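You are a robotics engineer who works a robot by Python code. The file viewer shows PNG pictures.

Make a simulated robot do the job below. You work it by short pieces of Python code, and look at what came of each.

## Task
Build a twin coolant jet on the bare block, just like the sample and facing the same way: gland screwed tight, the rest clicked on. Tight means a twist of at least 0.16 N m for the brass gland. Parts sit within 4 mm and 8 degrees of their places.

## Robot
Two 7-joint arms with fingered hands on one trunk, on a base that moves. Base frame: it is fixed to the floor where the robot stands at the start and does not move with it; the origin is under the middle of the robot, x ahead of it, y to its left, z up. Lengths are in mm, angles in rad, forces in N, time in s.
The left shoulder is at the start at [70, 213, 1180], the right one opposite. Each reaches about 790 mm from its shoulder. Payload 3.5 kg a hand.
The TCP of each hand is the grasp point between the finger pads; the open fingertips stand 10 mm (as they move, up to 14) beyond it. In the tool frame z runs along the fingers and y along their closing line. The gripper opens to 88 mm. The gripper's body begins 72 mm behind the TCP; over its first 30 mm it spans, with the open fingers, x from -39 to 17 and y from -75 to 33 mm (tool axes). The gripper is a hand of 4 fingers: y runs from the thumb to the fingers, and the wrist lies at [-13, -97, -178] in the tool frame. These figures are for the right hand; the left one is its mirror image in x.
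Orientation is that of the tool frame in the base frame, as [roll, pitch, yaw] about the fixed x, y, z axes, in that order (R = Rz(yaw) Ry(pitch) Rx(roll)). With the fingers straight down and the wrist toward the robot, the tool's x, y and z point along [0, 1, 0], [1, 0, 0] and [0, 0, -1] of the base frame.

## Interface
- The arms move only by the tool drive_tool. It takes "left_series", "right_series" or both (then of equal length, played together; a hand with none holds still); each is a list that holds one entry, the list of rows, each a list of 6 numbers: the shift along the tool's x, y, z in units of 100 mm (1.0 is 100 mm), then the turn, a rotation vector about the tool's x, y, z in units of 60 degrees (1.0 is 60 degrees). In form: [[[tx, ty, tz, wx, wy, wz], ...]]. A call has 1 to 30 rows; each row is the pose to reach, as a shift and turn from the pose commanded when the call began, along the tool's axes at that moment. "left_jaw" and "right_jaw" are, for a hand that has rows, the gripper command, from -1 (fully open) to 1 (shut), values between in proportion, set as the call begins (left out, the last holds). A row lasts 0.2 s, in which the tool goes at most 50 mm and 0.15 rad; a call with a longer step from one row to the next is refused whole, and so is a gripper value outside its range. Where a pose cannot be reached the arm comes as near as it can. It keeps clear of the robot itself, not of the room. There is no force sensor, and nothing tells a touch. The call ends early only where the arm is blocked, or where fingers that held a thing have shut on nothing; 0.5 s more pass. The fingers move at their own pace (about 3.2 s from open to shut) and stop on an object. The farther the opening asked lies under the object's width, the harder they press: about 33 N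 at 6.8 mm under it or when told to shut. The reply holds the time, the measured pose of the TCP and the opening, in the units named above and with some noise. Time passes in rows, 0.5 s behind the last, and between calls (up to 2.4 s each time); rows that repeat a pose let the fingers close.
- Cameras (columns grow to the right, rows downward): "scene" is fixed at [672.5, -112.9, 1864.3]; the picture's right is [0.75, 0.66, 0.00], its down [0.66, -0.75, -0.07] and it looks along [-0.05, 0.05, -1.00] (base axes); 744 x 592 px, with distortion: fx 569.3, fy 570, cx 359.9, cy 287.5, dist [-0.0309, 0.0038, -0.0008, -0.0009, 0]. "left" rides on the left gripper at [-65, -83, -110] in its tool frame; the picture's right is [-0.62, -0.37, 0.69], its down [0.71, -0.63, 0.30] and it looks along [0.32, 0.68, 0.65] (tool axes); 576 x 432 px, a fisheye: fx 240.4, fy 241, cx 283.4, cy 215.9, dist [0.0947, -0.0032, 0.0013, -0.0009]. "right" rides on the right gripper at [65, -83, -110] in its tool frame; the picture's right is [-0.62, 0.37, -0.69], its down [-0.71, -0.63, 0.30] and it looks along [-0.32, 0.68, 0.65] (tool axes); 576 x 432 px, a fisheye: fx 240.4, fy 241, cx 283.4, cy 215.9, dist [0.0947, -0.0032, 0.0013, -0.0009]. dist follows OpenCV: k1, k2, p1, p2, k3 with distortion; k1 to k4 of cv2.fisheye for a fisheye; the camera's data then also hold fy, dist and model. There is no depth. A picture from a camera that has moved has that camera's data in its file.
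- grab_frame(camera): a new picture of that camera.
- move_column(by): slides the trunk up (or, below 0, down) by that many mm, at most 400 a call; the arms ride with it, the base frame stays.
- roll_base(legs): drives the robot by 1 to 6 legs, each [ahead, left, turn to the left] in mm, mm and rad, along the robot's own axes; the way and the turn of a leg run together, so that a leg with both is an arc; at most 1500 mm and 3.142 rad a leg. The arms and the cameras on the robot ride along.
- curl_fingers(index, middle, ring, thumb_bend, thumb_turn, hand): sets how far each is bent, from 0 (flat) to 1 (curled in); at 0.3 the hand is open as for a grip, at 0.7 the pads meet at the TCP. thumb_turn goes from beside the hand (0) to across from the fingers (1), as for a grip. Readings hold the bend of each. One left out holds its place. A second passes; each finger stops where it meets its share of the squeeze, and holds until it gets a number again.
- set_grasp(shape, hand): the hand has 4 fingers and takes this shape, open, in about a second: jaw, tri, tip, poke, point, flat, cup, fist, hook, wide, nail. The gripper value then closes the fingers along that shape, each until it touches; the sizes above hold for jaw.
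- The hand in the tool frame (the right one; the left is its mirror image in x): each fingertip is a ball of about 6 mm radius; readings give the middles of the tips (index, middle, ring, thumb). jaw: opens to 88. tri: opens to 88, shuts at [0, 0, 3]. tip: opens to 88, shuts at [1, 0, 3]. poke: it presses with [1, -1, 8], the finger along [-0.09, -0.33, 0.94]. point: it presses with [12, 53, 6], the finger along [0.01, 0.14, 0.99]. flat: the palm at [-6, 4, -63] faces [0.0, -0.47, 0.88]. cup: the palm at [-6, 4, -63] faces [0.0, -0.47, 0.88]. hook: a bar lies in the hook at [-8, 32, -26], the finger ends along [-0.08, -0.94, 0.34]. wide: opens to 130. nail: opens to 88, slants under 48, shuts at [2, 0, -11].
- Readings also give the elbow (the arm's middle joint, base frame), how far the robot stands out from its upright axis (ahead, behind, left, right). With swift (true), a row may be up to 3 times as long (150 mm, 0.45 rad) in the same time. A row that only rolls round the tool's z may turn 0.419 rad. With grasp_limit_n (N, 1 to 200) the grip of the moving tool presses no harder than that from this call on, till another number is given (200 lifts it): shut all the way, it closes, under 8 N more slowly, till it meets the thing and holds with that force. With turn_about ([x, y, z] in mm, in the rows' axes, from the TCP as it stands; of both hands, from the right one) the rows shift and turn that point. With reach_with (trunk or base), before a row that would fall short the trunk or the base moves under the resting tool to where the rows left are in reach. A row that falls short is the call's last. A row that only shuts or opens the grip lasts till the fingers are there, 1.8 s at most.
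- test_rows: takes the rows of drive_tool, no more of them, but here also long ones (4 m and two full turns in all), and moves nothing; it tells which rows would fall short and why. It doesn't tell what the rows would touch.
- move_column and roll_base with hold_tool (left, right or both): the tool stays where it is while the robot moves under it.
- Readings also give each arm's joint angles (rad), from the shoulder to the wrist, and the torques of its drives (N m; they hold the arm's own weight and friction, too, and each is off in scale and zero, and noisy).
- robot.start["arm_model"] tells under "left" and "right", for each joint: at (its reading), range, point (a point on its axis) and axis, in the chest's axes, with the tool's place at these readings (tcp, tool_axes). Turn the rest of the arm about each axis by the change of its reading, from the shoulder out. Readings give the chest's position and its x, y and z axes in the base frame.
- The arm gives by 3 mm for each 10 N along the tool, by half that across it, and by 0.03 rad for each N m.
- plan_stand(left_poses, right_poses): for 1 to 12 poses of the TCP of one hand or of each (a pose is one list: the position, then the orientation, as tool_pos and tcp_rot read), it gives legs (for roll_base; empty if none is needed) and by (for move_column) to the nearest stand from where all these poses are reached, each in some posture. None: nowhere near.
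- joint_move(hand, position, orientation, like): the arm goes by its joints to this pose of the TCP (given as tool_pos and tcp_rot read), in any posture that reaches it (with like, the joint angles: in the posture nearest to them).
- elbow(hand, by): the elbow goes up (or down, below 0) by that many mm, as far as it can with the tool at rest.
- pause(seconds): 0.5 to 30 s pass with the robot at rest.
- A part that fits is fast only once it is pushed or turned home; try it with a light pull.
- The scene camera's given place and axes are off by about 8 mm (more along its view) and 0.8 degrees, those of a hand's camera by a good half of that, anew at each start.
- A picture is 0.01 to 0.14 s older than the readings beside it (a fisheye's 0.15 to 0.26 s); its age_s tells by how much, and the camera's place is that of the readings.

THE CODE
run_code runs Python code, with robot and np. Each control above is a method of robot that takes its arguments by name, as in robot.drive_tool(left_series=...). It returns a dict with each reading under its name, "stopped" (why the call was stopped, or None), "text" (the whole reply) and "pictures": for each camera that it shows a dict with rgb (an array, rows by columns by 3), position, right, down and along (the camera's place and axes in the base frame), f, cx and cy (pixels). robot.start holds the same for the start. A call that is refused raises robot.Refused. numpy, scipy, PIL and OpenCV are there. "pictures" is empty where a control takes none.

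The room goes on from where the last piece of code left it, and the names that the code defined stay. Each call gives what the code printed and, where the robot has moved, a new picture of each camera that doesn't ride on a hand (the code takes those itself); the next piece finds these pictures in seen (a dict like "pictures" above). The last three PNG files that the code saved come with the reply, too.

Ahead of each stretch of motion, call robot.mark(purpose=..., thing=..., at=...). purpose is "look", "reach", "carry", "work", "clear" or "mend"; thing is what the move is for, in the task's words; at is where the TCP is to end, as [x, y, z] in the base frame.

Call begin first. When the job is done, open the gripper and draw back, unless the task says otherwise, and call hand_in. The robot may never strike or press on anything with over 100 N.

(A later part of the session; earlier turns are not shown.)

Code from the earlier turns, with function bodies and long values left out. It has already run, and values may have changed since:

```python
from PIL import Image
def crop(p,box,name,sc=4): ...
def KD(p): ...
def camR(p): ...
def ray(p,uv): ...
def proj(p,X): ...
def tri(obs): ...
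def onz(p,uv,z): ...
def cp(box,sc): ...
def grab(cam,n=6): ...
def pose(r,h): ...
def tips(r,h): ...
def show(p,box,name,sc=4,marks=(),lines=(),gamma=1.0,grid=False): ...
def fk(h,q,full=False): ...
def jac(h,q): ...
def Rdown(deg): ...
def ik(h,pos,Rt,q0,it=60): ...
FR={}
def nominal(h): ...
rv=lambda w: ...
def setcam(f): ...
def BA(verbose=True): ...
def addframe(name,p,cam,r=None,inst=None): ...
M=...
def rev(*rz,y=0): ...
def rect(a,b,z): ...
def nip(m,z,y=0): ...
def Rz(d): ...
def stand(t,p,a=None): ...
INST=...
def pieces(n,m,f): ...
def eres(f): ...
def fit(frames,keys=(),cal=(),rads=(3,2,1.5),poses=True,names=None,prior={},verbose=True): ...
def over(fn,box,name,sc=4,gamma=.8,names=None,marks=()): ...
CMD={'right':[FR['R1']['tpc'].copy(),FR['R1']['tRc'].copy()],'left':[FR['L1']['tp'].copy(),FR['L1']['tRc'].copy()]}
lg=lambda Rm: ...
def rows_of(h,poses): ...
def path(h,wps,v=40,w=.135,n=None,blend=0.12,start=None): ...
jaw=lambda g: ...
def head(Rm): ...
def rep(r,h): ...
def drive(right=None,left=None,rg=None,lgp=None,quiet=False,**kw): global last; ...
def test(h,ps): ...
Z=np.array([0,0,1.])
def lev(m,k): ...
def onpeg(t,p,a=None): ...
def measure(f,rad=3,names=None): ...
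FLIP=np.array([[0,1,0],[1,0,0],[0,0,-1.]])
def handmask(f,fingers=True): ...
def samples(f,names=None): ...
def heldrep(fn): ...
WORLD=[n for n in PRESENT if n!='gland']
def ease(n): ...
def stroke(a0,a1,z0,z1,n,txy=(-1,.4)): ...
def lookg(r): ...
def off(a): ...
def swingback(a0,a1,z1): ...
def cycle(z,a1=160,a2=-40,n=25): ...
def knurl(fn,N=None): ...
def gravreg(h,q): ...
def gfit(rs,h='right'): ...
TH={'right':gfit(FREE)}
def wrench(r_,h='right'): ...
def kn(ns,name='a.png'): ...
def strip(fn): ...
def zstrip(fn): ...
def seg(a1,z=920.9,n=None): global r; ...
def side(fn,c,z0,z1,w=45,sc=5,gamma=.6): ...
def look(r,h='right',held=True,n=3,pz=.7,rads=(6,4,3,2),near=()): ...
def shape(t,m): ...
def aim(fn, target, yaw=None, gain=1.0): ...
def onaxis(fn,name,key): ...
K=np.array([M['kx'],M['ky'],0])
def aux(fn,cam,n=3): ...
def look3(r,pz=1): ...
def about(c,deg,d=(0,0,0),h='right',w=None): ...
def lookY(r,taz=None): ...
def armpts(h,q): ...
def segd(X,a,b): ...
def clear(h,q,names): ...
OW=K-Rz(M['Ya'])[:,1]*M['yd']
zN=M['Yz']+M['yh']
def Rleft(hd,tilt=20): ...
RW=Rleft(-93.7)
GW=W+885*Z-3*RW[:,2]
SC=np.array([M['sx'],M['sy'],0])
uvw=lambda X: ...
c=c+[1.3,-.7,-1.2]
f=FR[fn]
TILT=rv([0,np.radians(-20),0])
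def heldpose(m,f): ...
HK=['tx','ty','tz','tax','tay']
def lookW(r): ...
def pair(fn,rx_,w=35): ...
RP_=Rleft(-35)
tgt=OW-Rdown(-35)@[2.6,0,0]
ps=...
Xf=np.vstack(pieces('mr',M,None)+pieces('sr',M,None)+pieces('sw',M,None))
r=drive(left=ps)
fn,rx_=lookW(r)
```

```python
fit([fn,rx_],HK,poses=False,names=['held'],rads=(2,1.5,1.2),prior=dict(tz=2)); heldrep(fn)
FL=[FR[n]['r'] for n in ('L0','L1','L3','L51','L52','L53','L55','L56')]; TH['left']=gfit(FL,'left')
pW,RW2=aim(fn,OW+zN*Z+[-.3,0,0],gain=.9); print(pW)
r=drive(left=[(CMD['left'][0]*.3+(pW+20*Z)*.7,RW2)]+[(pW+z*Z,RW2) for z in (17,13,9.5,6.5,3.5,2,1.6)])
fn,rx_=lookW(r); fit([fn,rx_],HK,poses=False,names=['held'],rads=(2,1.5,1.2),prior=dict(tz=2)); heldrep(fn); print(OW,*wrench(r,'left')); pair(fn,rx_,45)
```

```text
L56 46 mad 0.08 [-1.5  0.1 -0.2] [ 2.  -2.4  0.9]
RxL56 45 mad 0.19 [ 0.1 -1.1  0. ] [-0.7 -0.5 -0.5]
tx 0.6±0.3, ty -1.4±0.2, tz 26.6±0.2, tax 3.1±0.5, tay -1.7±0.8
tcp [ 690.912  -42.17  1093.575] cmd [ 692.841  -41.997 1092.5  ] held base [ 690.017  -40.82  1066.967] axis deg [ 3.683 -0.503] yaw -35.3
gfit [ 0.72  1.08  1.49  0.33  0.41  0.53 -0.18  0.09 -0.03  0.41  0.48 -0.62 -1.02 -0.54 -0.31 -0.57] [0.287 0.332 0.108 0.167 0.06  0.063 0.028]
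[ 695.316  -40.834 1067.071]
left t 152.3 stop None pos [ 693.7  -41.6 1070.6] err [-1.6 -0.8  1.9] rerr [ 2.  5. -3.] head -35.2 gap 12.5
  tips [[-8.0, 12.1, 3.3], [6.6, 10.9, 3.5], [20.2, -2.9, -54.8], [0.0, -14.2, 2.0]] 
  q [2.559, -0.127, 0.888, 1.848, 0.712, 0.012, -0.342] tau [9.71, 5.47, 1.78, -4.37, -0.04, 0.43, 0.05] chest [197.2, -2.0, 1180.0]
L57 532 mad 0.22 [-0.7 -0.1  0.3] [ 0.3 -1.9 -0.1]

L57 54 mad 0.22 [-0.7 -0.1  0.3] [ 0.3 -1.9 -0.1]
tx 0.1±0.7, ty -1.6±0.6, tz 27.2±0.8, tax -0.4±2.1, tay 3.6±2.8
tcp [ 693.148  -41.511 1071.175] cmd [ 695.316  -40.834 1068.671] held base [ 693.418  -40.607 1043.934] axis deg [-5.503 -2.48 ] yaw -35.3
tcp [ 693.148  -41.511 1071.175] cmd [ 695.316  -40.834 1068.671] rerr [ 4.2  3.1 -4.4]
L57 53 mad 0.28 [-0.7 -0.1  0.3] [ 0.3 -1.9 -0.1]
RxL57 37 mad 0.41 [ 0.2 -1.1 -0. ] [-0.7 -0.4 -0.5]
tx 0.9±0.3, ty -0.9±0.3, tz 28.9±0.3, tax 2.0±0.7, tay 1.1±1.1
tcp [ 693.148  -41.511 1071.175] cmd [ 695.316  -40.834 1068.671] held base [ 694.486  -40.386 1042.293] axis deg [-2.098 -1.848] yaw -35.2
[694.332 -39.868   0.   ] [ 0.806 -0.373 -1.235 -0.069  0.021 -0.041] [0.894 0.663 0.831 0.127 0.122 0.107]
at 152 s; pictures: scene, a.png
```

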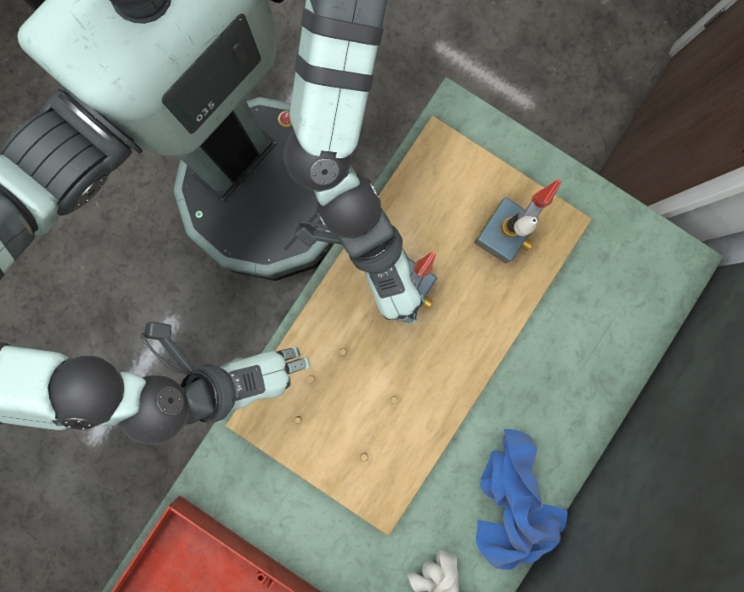

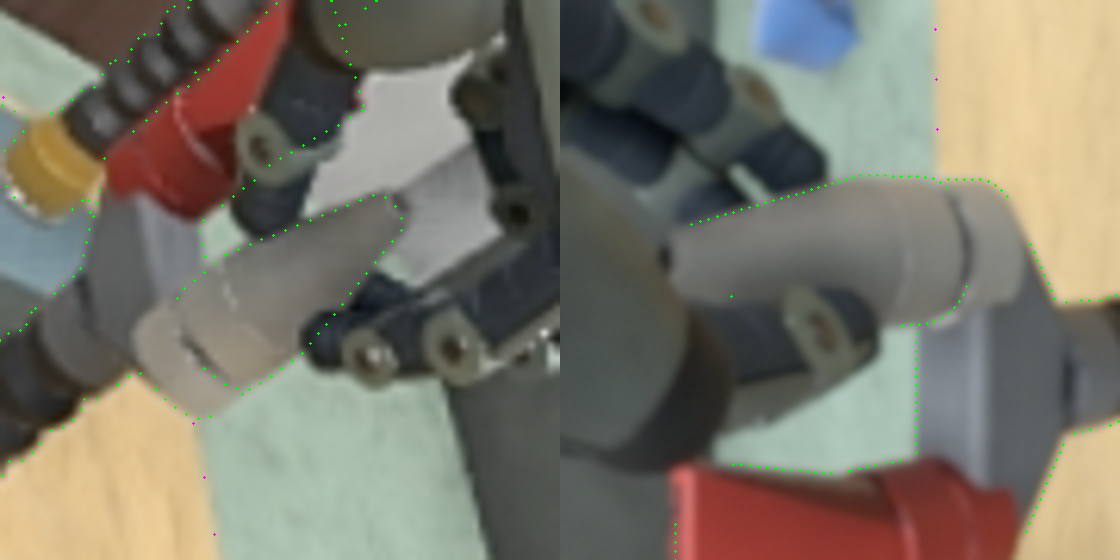

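```python
robot.mark(purpose='work',thing='white round nozzle',at=[693,-41,1067])
pW=CMD['left'][0]+[0,.3,0]
M.update(Wz=zN+2); INST['mw']=('white',lambda m,f:(np.array([m['kx'],m['ky'],m['Wz']])-Rz(m['Ya'])[:,1]*m['yd'],Rz(0)))
onaxis(rx_,'mw',['Wz']); rx0=rx_
r=drive(left=[(pW+z*Z,RW2) for z in (-2,-4.5,-7,-9.3,-10.6,-11)])
def lookW2(r):
    fn=look(r,'left',held=False,n=4); FR[fn]['inst']=WORLD+['mw']; rx_=aux(fn,'right',6); fit([rx_],names=['board','block','mg','mh','peg3'],verbose=False); onaxis(rx_,'mw',['Wz']); print(*wrench(r,'left')); return fn,rx_
fn,rx1=lookW2(r); pair(fn,rx1,45)
```

```text
RxL57 [('Wz', 1042.69)]
left t 153.7 stop None pos [ 695.1  -41.  1067.7] err [-0.2 -0.5 10. ] rerr [ -0. -11.   2.] head -35.0 gap 12.3
  tips [[-8.0, 12.1, 3.3], [6.6, 10.9, 3.5], [20.2, -2.9, -54.8], [1.3, -15.2, 3.4]] 
  q [2.546, -0.14, 0.883, 1.847, 0.714, 0.037, -0.33] tau [2.65, 2.07, 0.75, -0.12, -1.07, -1.43, 0.1] chest [193.4, -2.2, 1180.1]
L58 532 mad 0.23 [-1.5  0.2  0.3] [-0.9 -0.6 -2. ]

tcp [ 693.509  -41.507 1067.566] cmd [ 695.316  -40.534 1057.671] rerr [ -1.6 -10.7  -0.5]
RxL58 [('Wz', 1042.24)]
[  1.746  -1.666 -17.713  -0.068   0.161  -0.117] [0.904 0.667 0.841 0.127 0.122 0.109]
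at 154 s; pictures: scene, a.png
```

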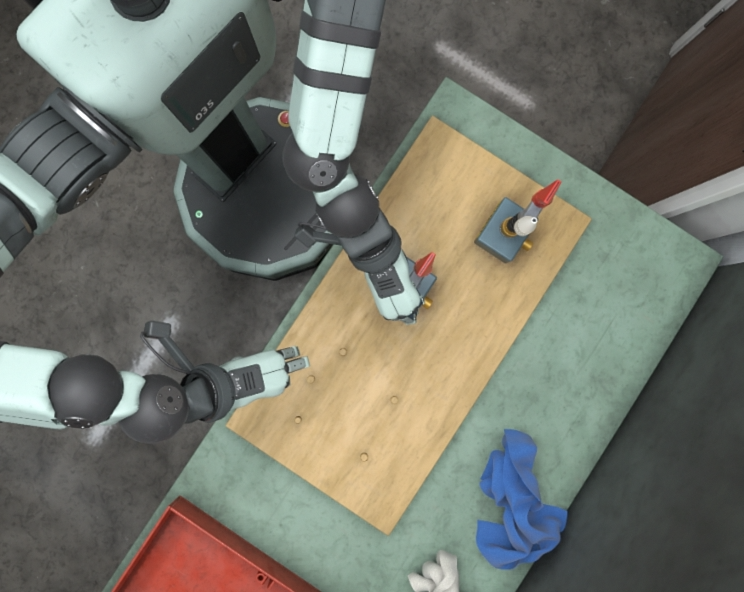

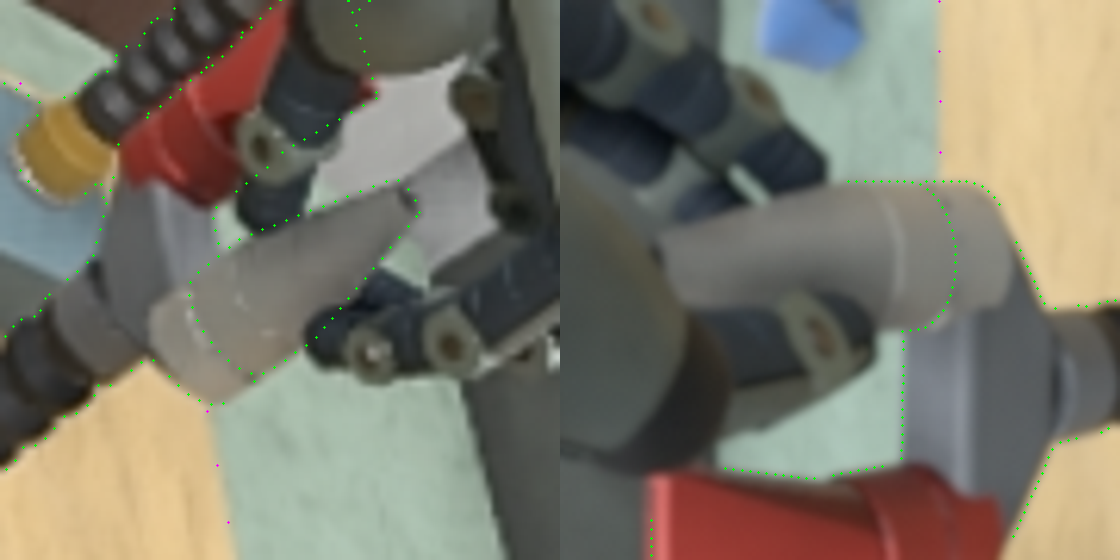

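```python
r=drive(left=[(pW+z*Z,RW2) for z in (-6,-2,.4,1.3,1.5)])
fn,rx2=lookW2(r); pair(fn,rx2,45)
```

```text
left t 155.0 stop None pos [ 693.7  -40.9 1068.4] err [-1.6 -0.4 -1.8] rerr [ 3.  4. -5.] head -35.3 gap 11.6
  tips [[-8.4, 11.4, 4.4], [6.0, 10.6, 3.0], [20.2, -2.9, -54.8], [-0.8, -14.8, 2.8]] 
  q [2.557, -0.129, 0.885, 1.847, 0.709, 0.012, -0.342] tau [11.94, 6.51, 2.23, -6.71, 0.08, 1.31, 0.06] chest [197.7, -1.5, 1179.5]
L59 540 mad 0.21 [-0.7 -0.2 -0.1] [ 0.  -1.8 -0.7]

tcp [ 693.795  -40.854 1069.548] cmd [ 695.316  -40.534 1070.171] rerr [ 3.8  2.3 -4.6]
RxL59 [('Wz', 1042.46)]
[ 2.841 -1.644  3.773 -0.017  0.065  0.015] [0.894 0.662 0.833 0.127 0.122 0.106]
at 155 s; pictures: scene, a.png
```

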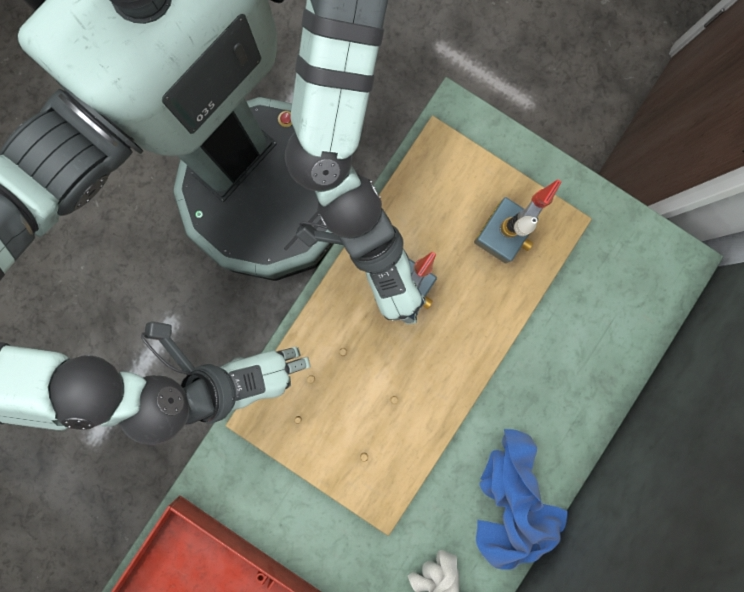

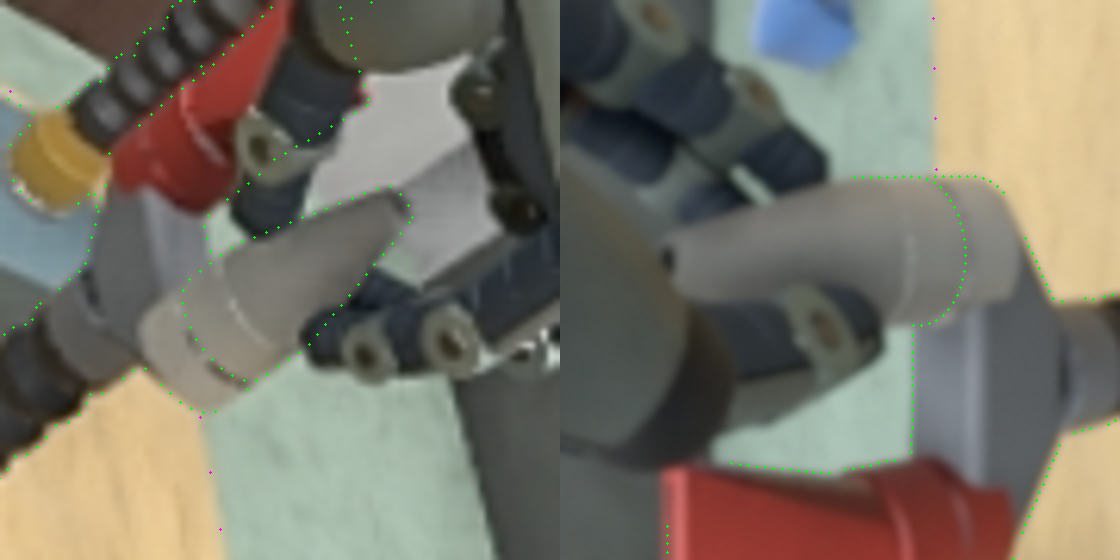

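```python
r=drive(left=[(pW+[-1.3*s_,.7*s_,1.5+1.8*s_],RW2) for s_ in (.6,.95,1)])
fn,rx3=lookW2(r)
fit([rx0],names=['board','block','mg','mh','peg3'],verbose=False)
Image.fromarray(np.vstack([np.hstack([side(n,OW,1015,1095,20,7) for n in ns]) for ns in ((rx0,rx1,rx2,rx3),('L57','L58','L59',fn))])).save('a.png')
```

```text
left t 155.8 stop None pos [ 694.1  -40.6 1071.4] err [ 0.1 -0.8 -0.6] rerr [ 3.  0. -5.] head -35.3 gap 11.2
  tips [[-8.4, 11.4, 4.4], [6.0, 10.6, 3.0], [20.2, -2.9, -54.8], [-1.3, -13.1, 2.6]] 
  q [2.566, -0.124, 0.89, 1.857, 0.71, 0.014, -0.337] tau [13.25, 6.57, 3.0, -6.14, 0.17, 1.03, 0.08] chest [197.4, -1.2, 1179.3]
L60 535 mad 0.24 [-0.1 -0.7 -0.7] [1.  1.  1.4]

tcp [ 694.056  -40.655 1070.848] cmd [ 694.016  -39.834 1071.971] rerr [ 4.4  2.2 -3.9]
RxL60 [('Wz', 1042.26)]
[-2.014 -0.421  7.411 -0.012 -0.032  0.067] [0.895 0.665 0.832 0.127 0.122 0.107]
at 156 s; pictures: scene, a.png
```

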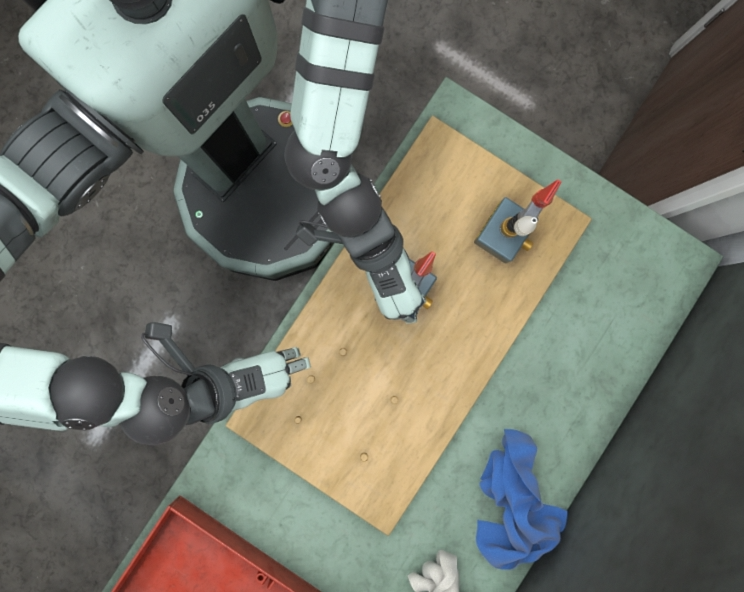

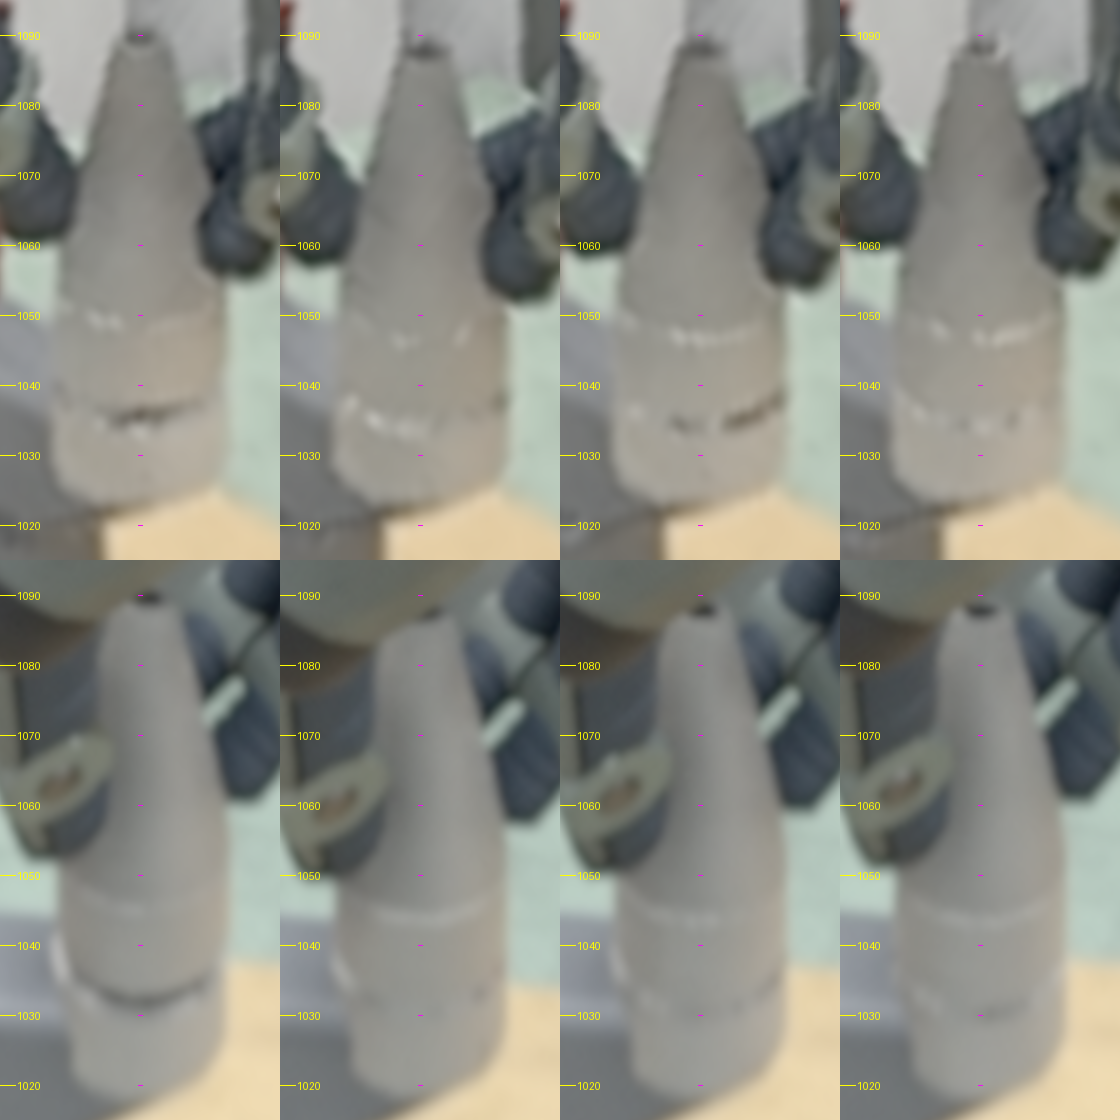

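```python
WORLD.append('mw')
robot.mark(purpose='clear',thing='white round nozzle',at=[590,130,1150])
p0=pW+[-.7,.3,-1.5]
ps=[(p0,RW2)]*3+[(p0+d*Z-d*.5*RW2[:,2],RW2) for d in (5,17,32)]
r=drive(left=ps,lgp=36,quiet=True)
ps=path('left',[([660,-30,1150],Rleft(-37,16)),([590,130,1150],Rleft(-45,0))],v=32)
ps+=[ps[-1]]
test('left',ps)
r=drive(left=ps,lgp=88)
fl=look(r,'left',held=False,n=6); fr=aux(fl,'right',8); fs=aux(fl,'scene',4); fit([fr],names=['board','block','sblock','peg3','mg'])
a=show(FR[fs],(360,165,580,335),None,4); a.save('a.png'); show(FR[fr],(180,15,380,205),'b.png',5); show(FR[fl],(0,0,576,432),'c.png',1.7)
```

```text
every row is in reach
left fingertips at the last pose, as now bent (base frame): [[600.0, 108.0, 1147.0], [611.0, 119.0, 1148.0], [599.0, 149.0, 1198.0], [570.0, 147.0, 1148.0]]
left t 160.0 stop None pos [ 590.   129.5 1149.4] err [ 0.  -0.5 -0.6] rerr [ 3. -0.  3.] head -44.9 gap 80.2
  tips [[-7.6, 50.2, 1.3], [6.8, 49.9, 3.0], [21.1, -6.3, -47.5], [0.5, -51.1, 0.2]] 
  q [2.73, 0.883, 1.018, 2.244, 0.848, -0.396, -0.798] tau [7.41, -4.37, 4.27, -4.45, -0.7, 0.16, 0.07] chest [195.9, -0.5, 1180.4]
L61 329 mad 0.13 [-1.2  1.7  0.2] [-2.3 -3.1 -2.6]

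tcp [ 589.014  131.407 1150.708] cmd [ 590.  130. 1150.] rerr [ 0.8 -4.8  0.3]
RxL61 188 mad 0.12 [ 0.2 -0.7  0. ] [ 0.2 -0.8 -1.1]
at 161 s; pictures: scene, a.png, b.png, c.png
```

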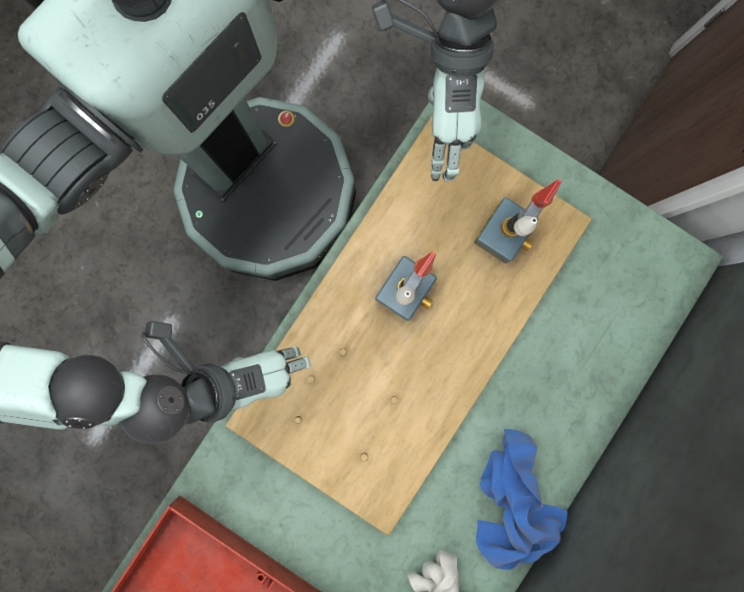

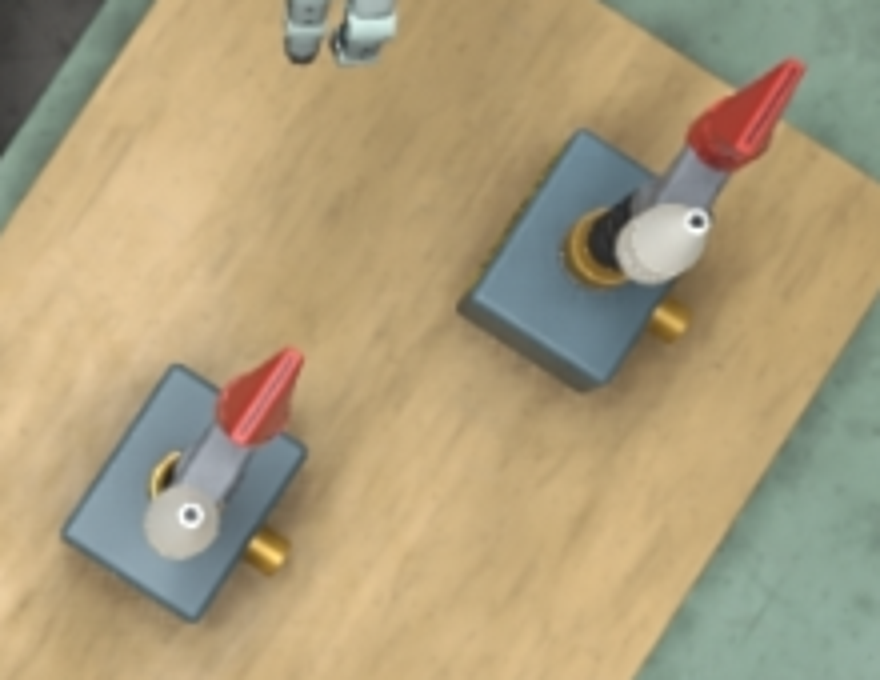

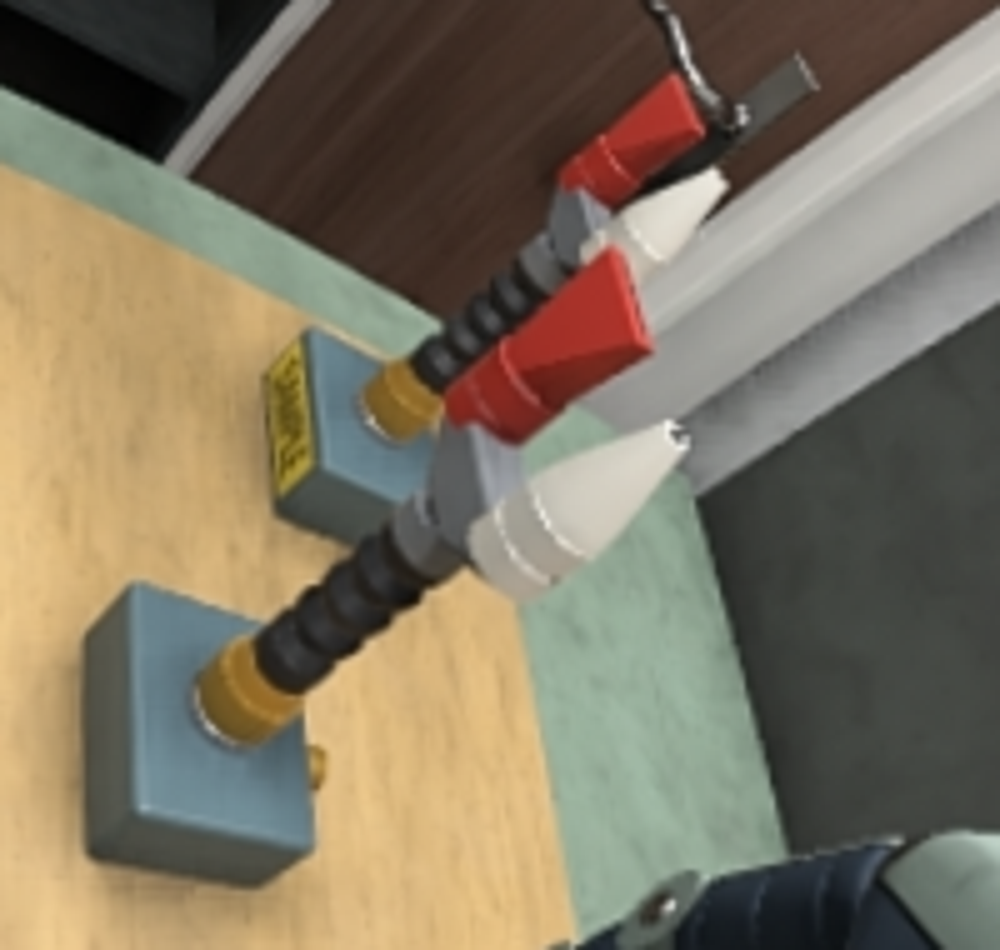

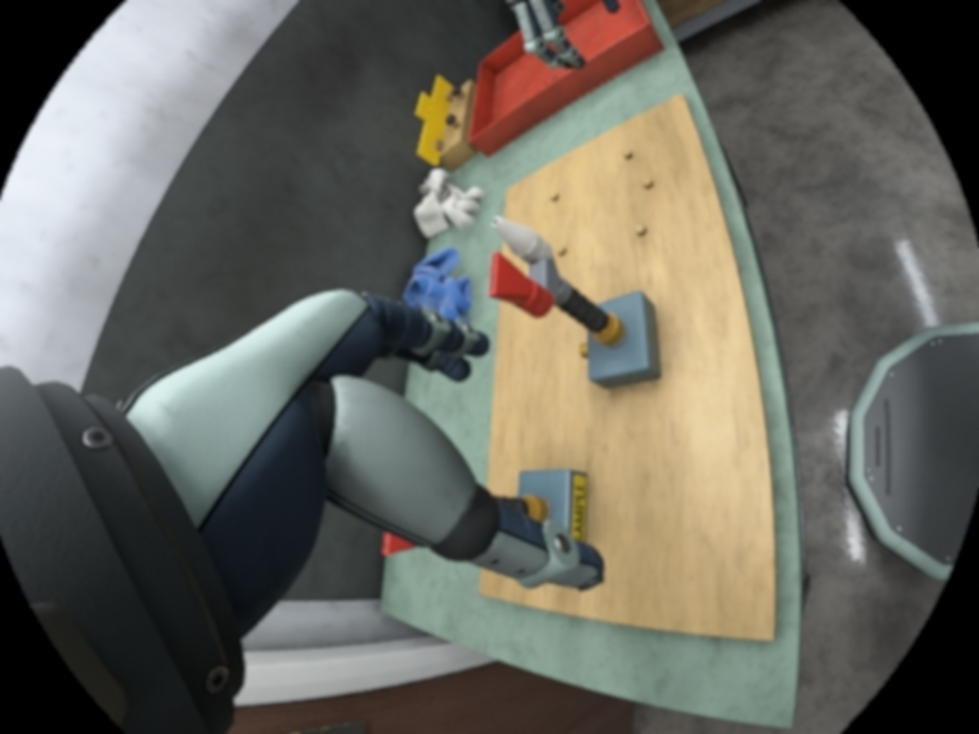

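```python
Ms=dict(M)
for n,t,s_ in (('mg','gland','sg'),('mh','hose','sh'),('mY','Y','sY'),('mr','red','sr'),('mw','white','sw')):
    p,Rm=INST[s_][1](M,None); want=p-SC+K; old=INST[n]; M.update(ex=0.,ey=0.,ez=0.,eax=0.,eay=0.,eaz=0.)
    INST[n]=(t,lambda m,f,want=want,Rm=Rm:(want+[m['ex'],m['ey'],m['ez']],rv(np.radians([m['eax'],m['eay'],m['eaz']]))@Rm))
    ks=['ex','ey','ez','eax','eay']+(['eaz'] if t in('Y','red') else [])
    fit([fl,fr,fs],ks,poses=False,names=[n],rads=(3,2,1.5),verbose=False); print(t,{k:round(M[k],1) for k in ks}); INST[n]=old
d=np.abs(FR[fs]['img']-FR['S0']['img']).mean(-1); Image.fromarray(np.clip(d*4,0,255).astype(np.uint8)).save('a.png')
```

```text
gland {'ex': 0.1, 'ey': 0.4, 'ez': -1.5, 'eax': 1.1, 'eay': 0.0}
hose {'ex': 0.1, 'ey': 0.1, 'ez': -0.0, 'eax': 0.2, 'eay': -0.0}
Y {'ex': 0.1, 'ey': 0.1, 'ez': -0.1, 'eax': 0.4, 'eay': 0.2, 'eaz': 1.1}
red {'ex': -0.3, 'ey': -0.4, 'ez': -0.1, 'eax': -0.8, 'eay': 0.0, 'eaz': -1.2}
white {'ex': 0.4, 'ey': -0.2, 'ez': 0.7, 'eax': -0.3, 'eay': 0.0}
at 161 s; pictures: a.png
```

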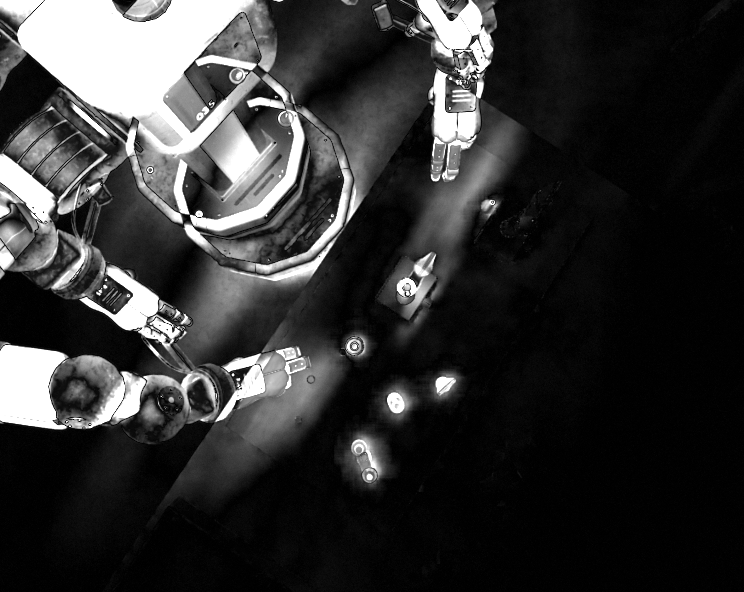

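Request:
hand_in()

```text
Handed in.
```

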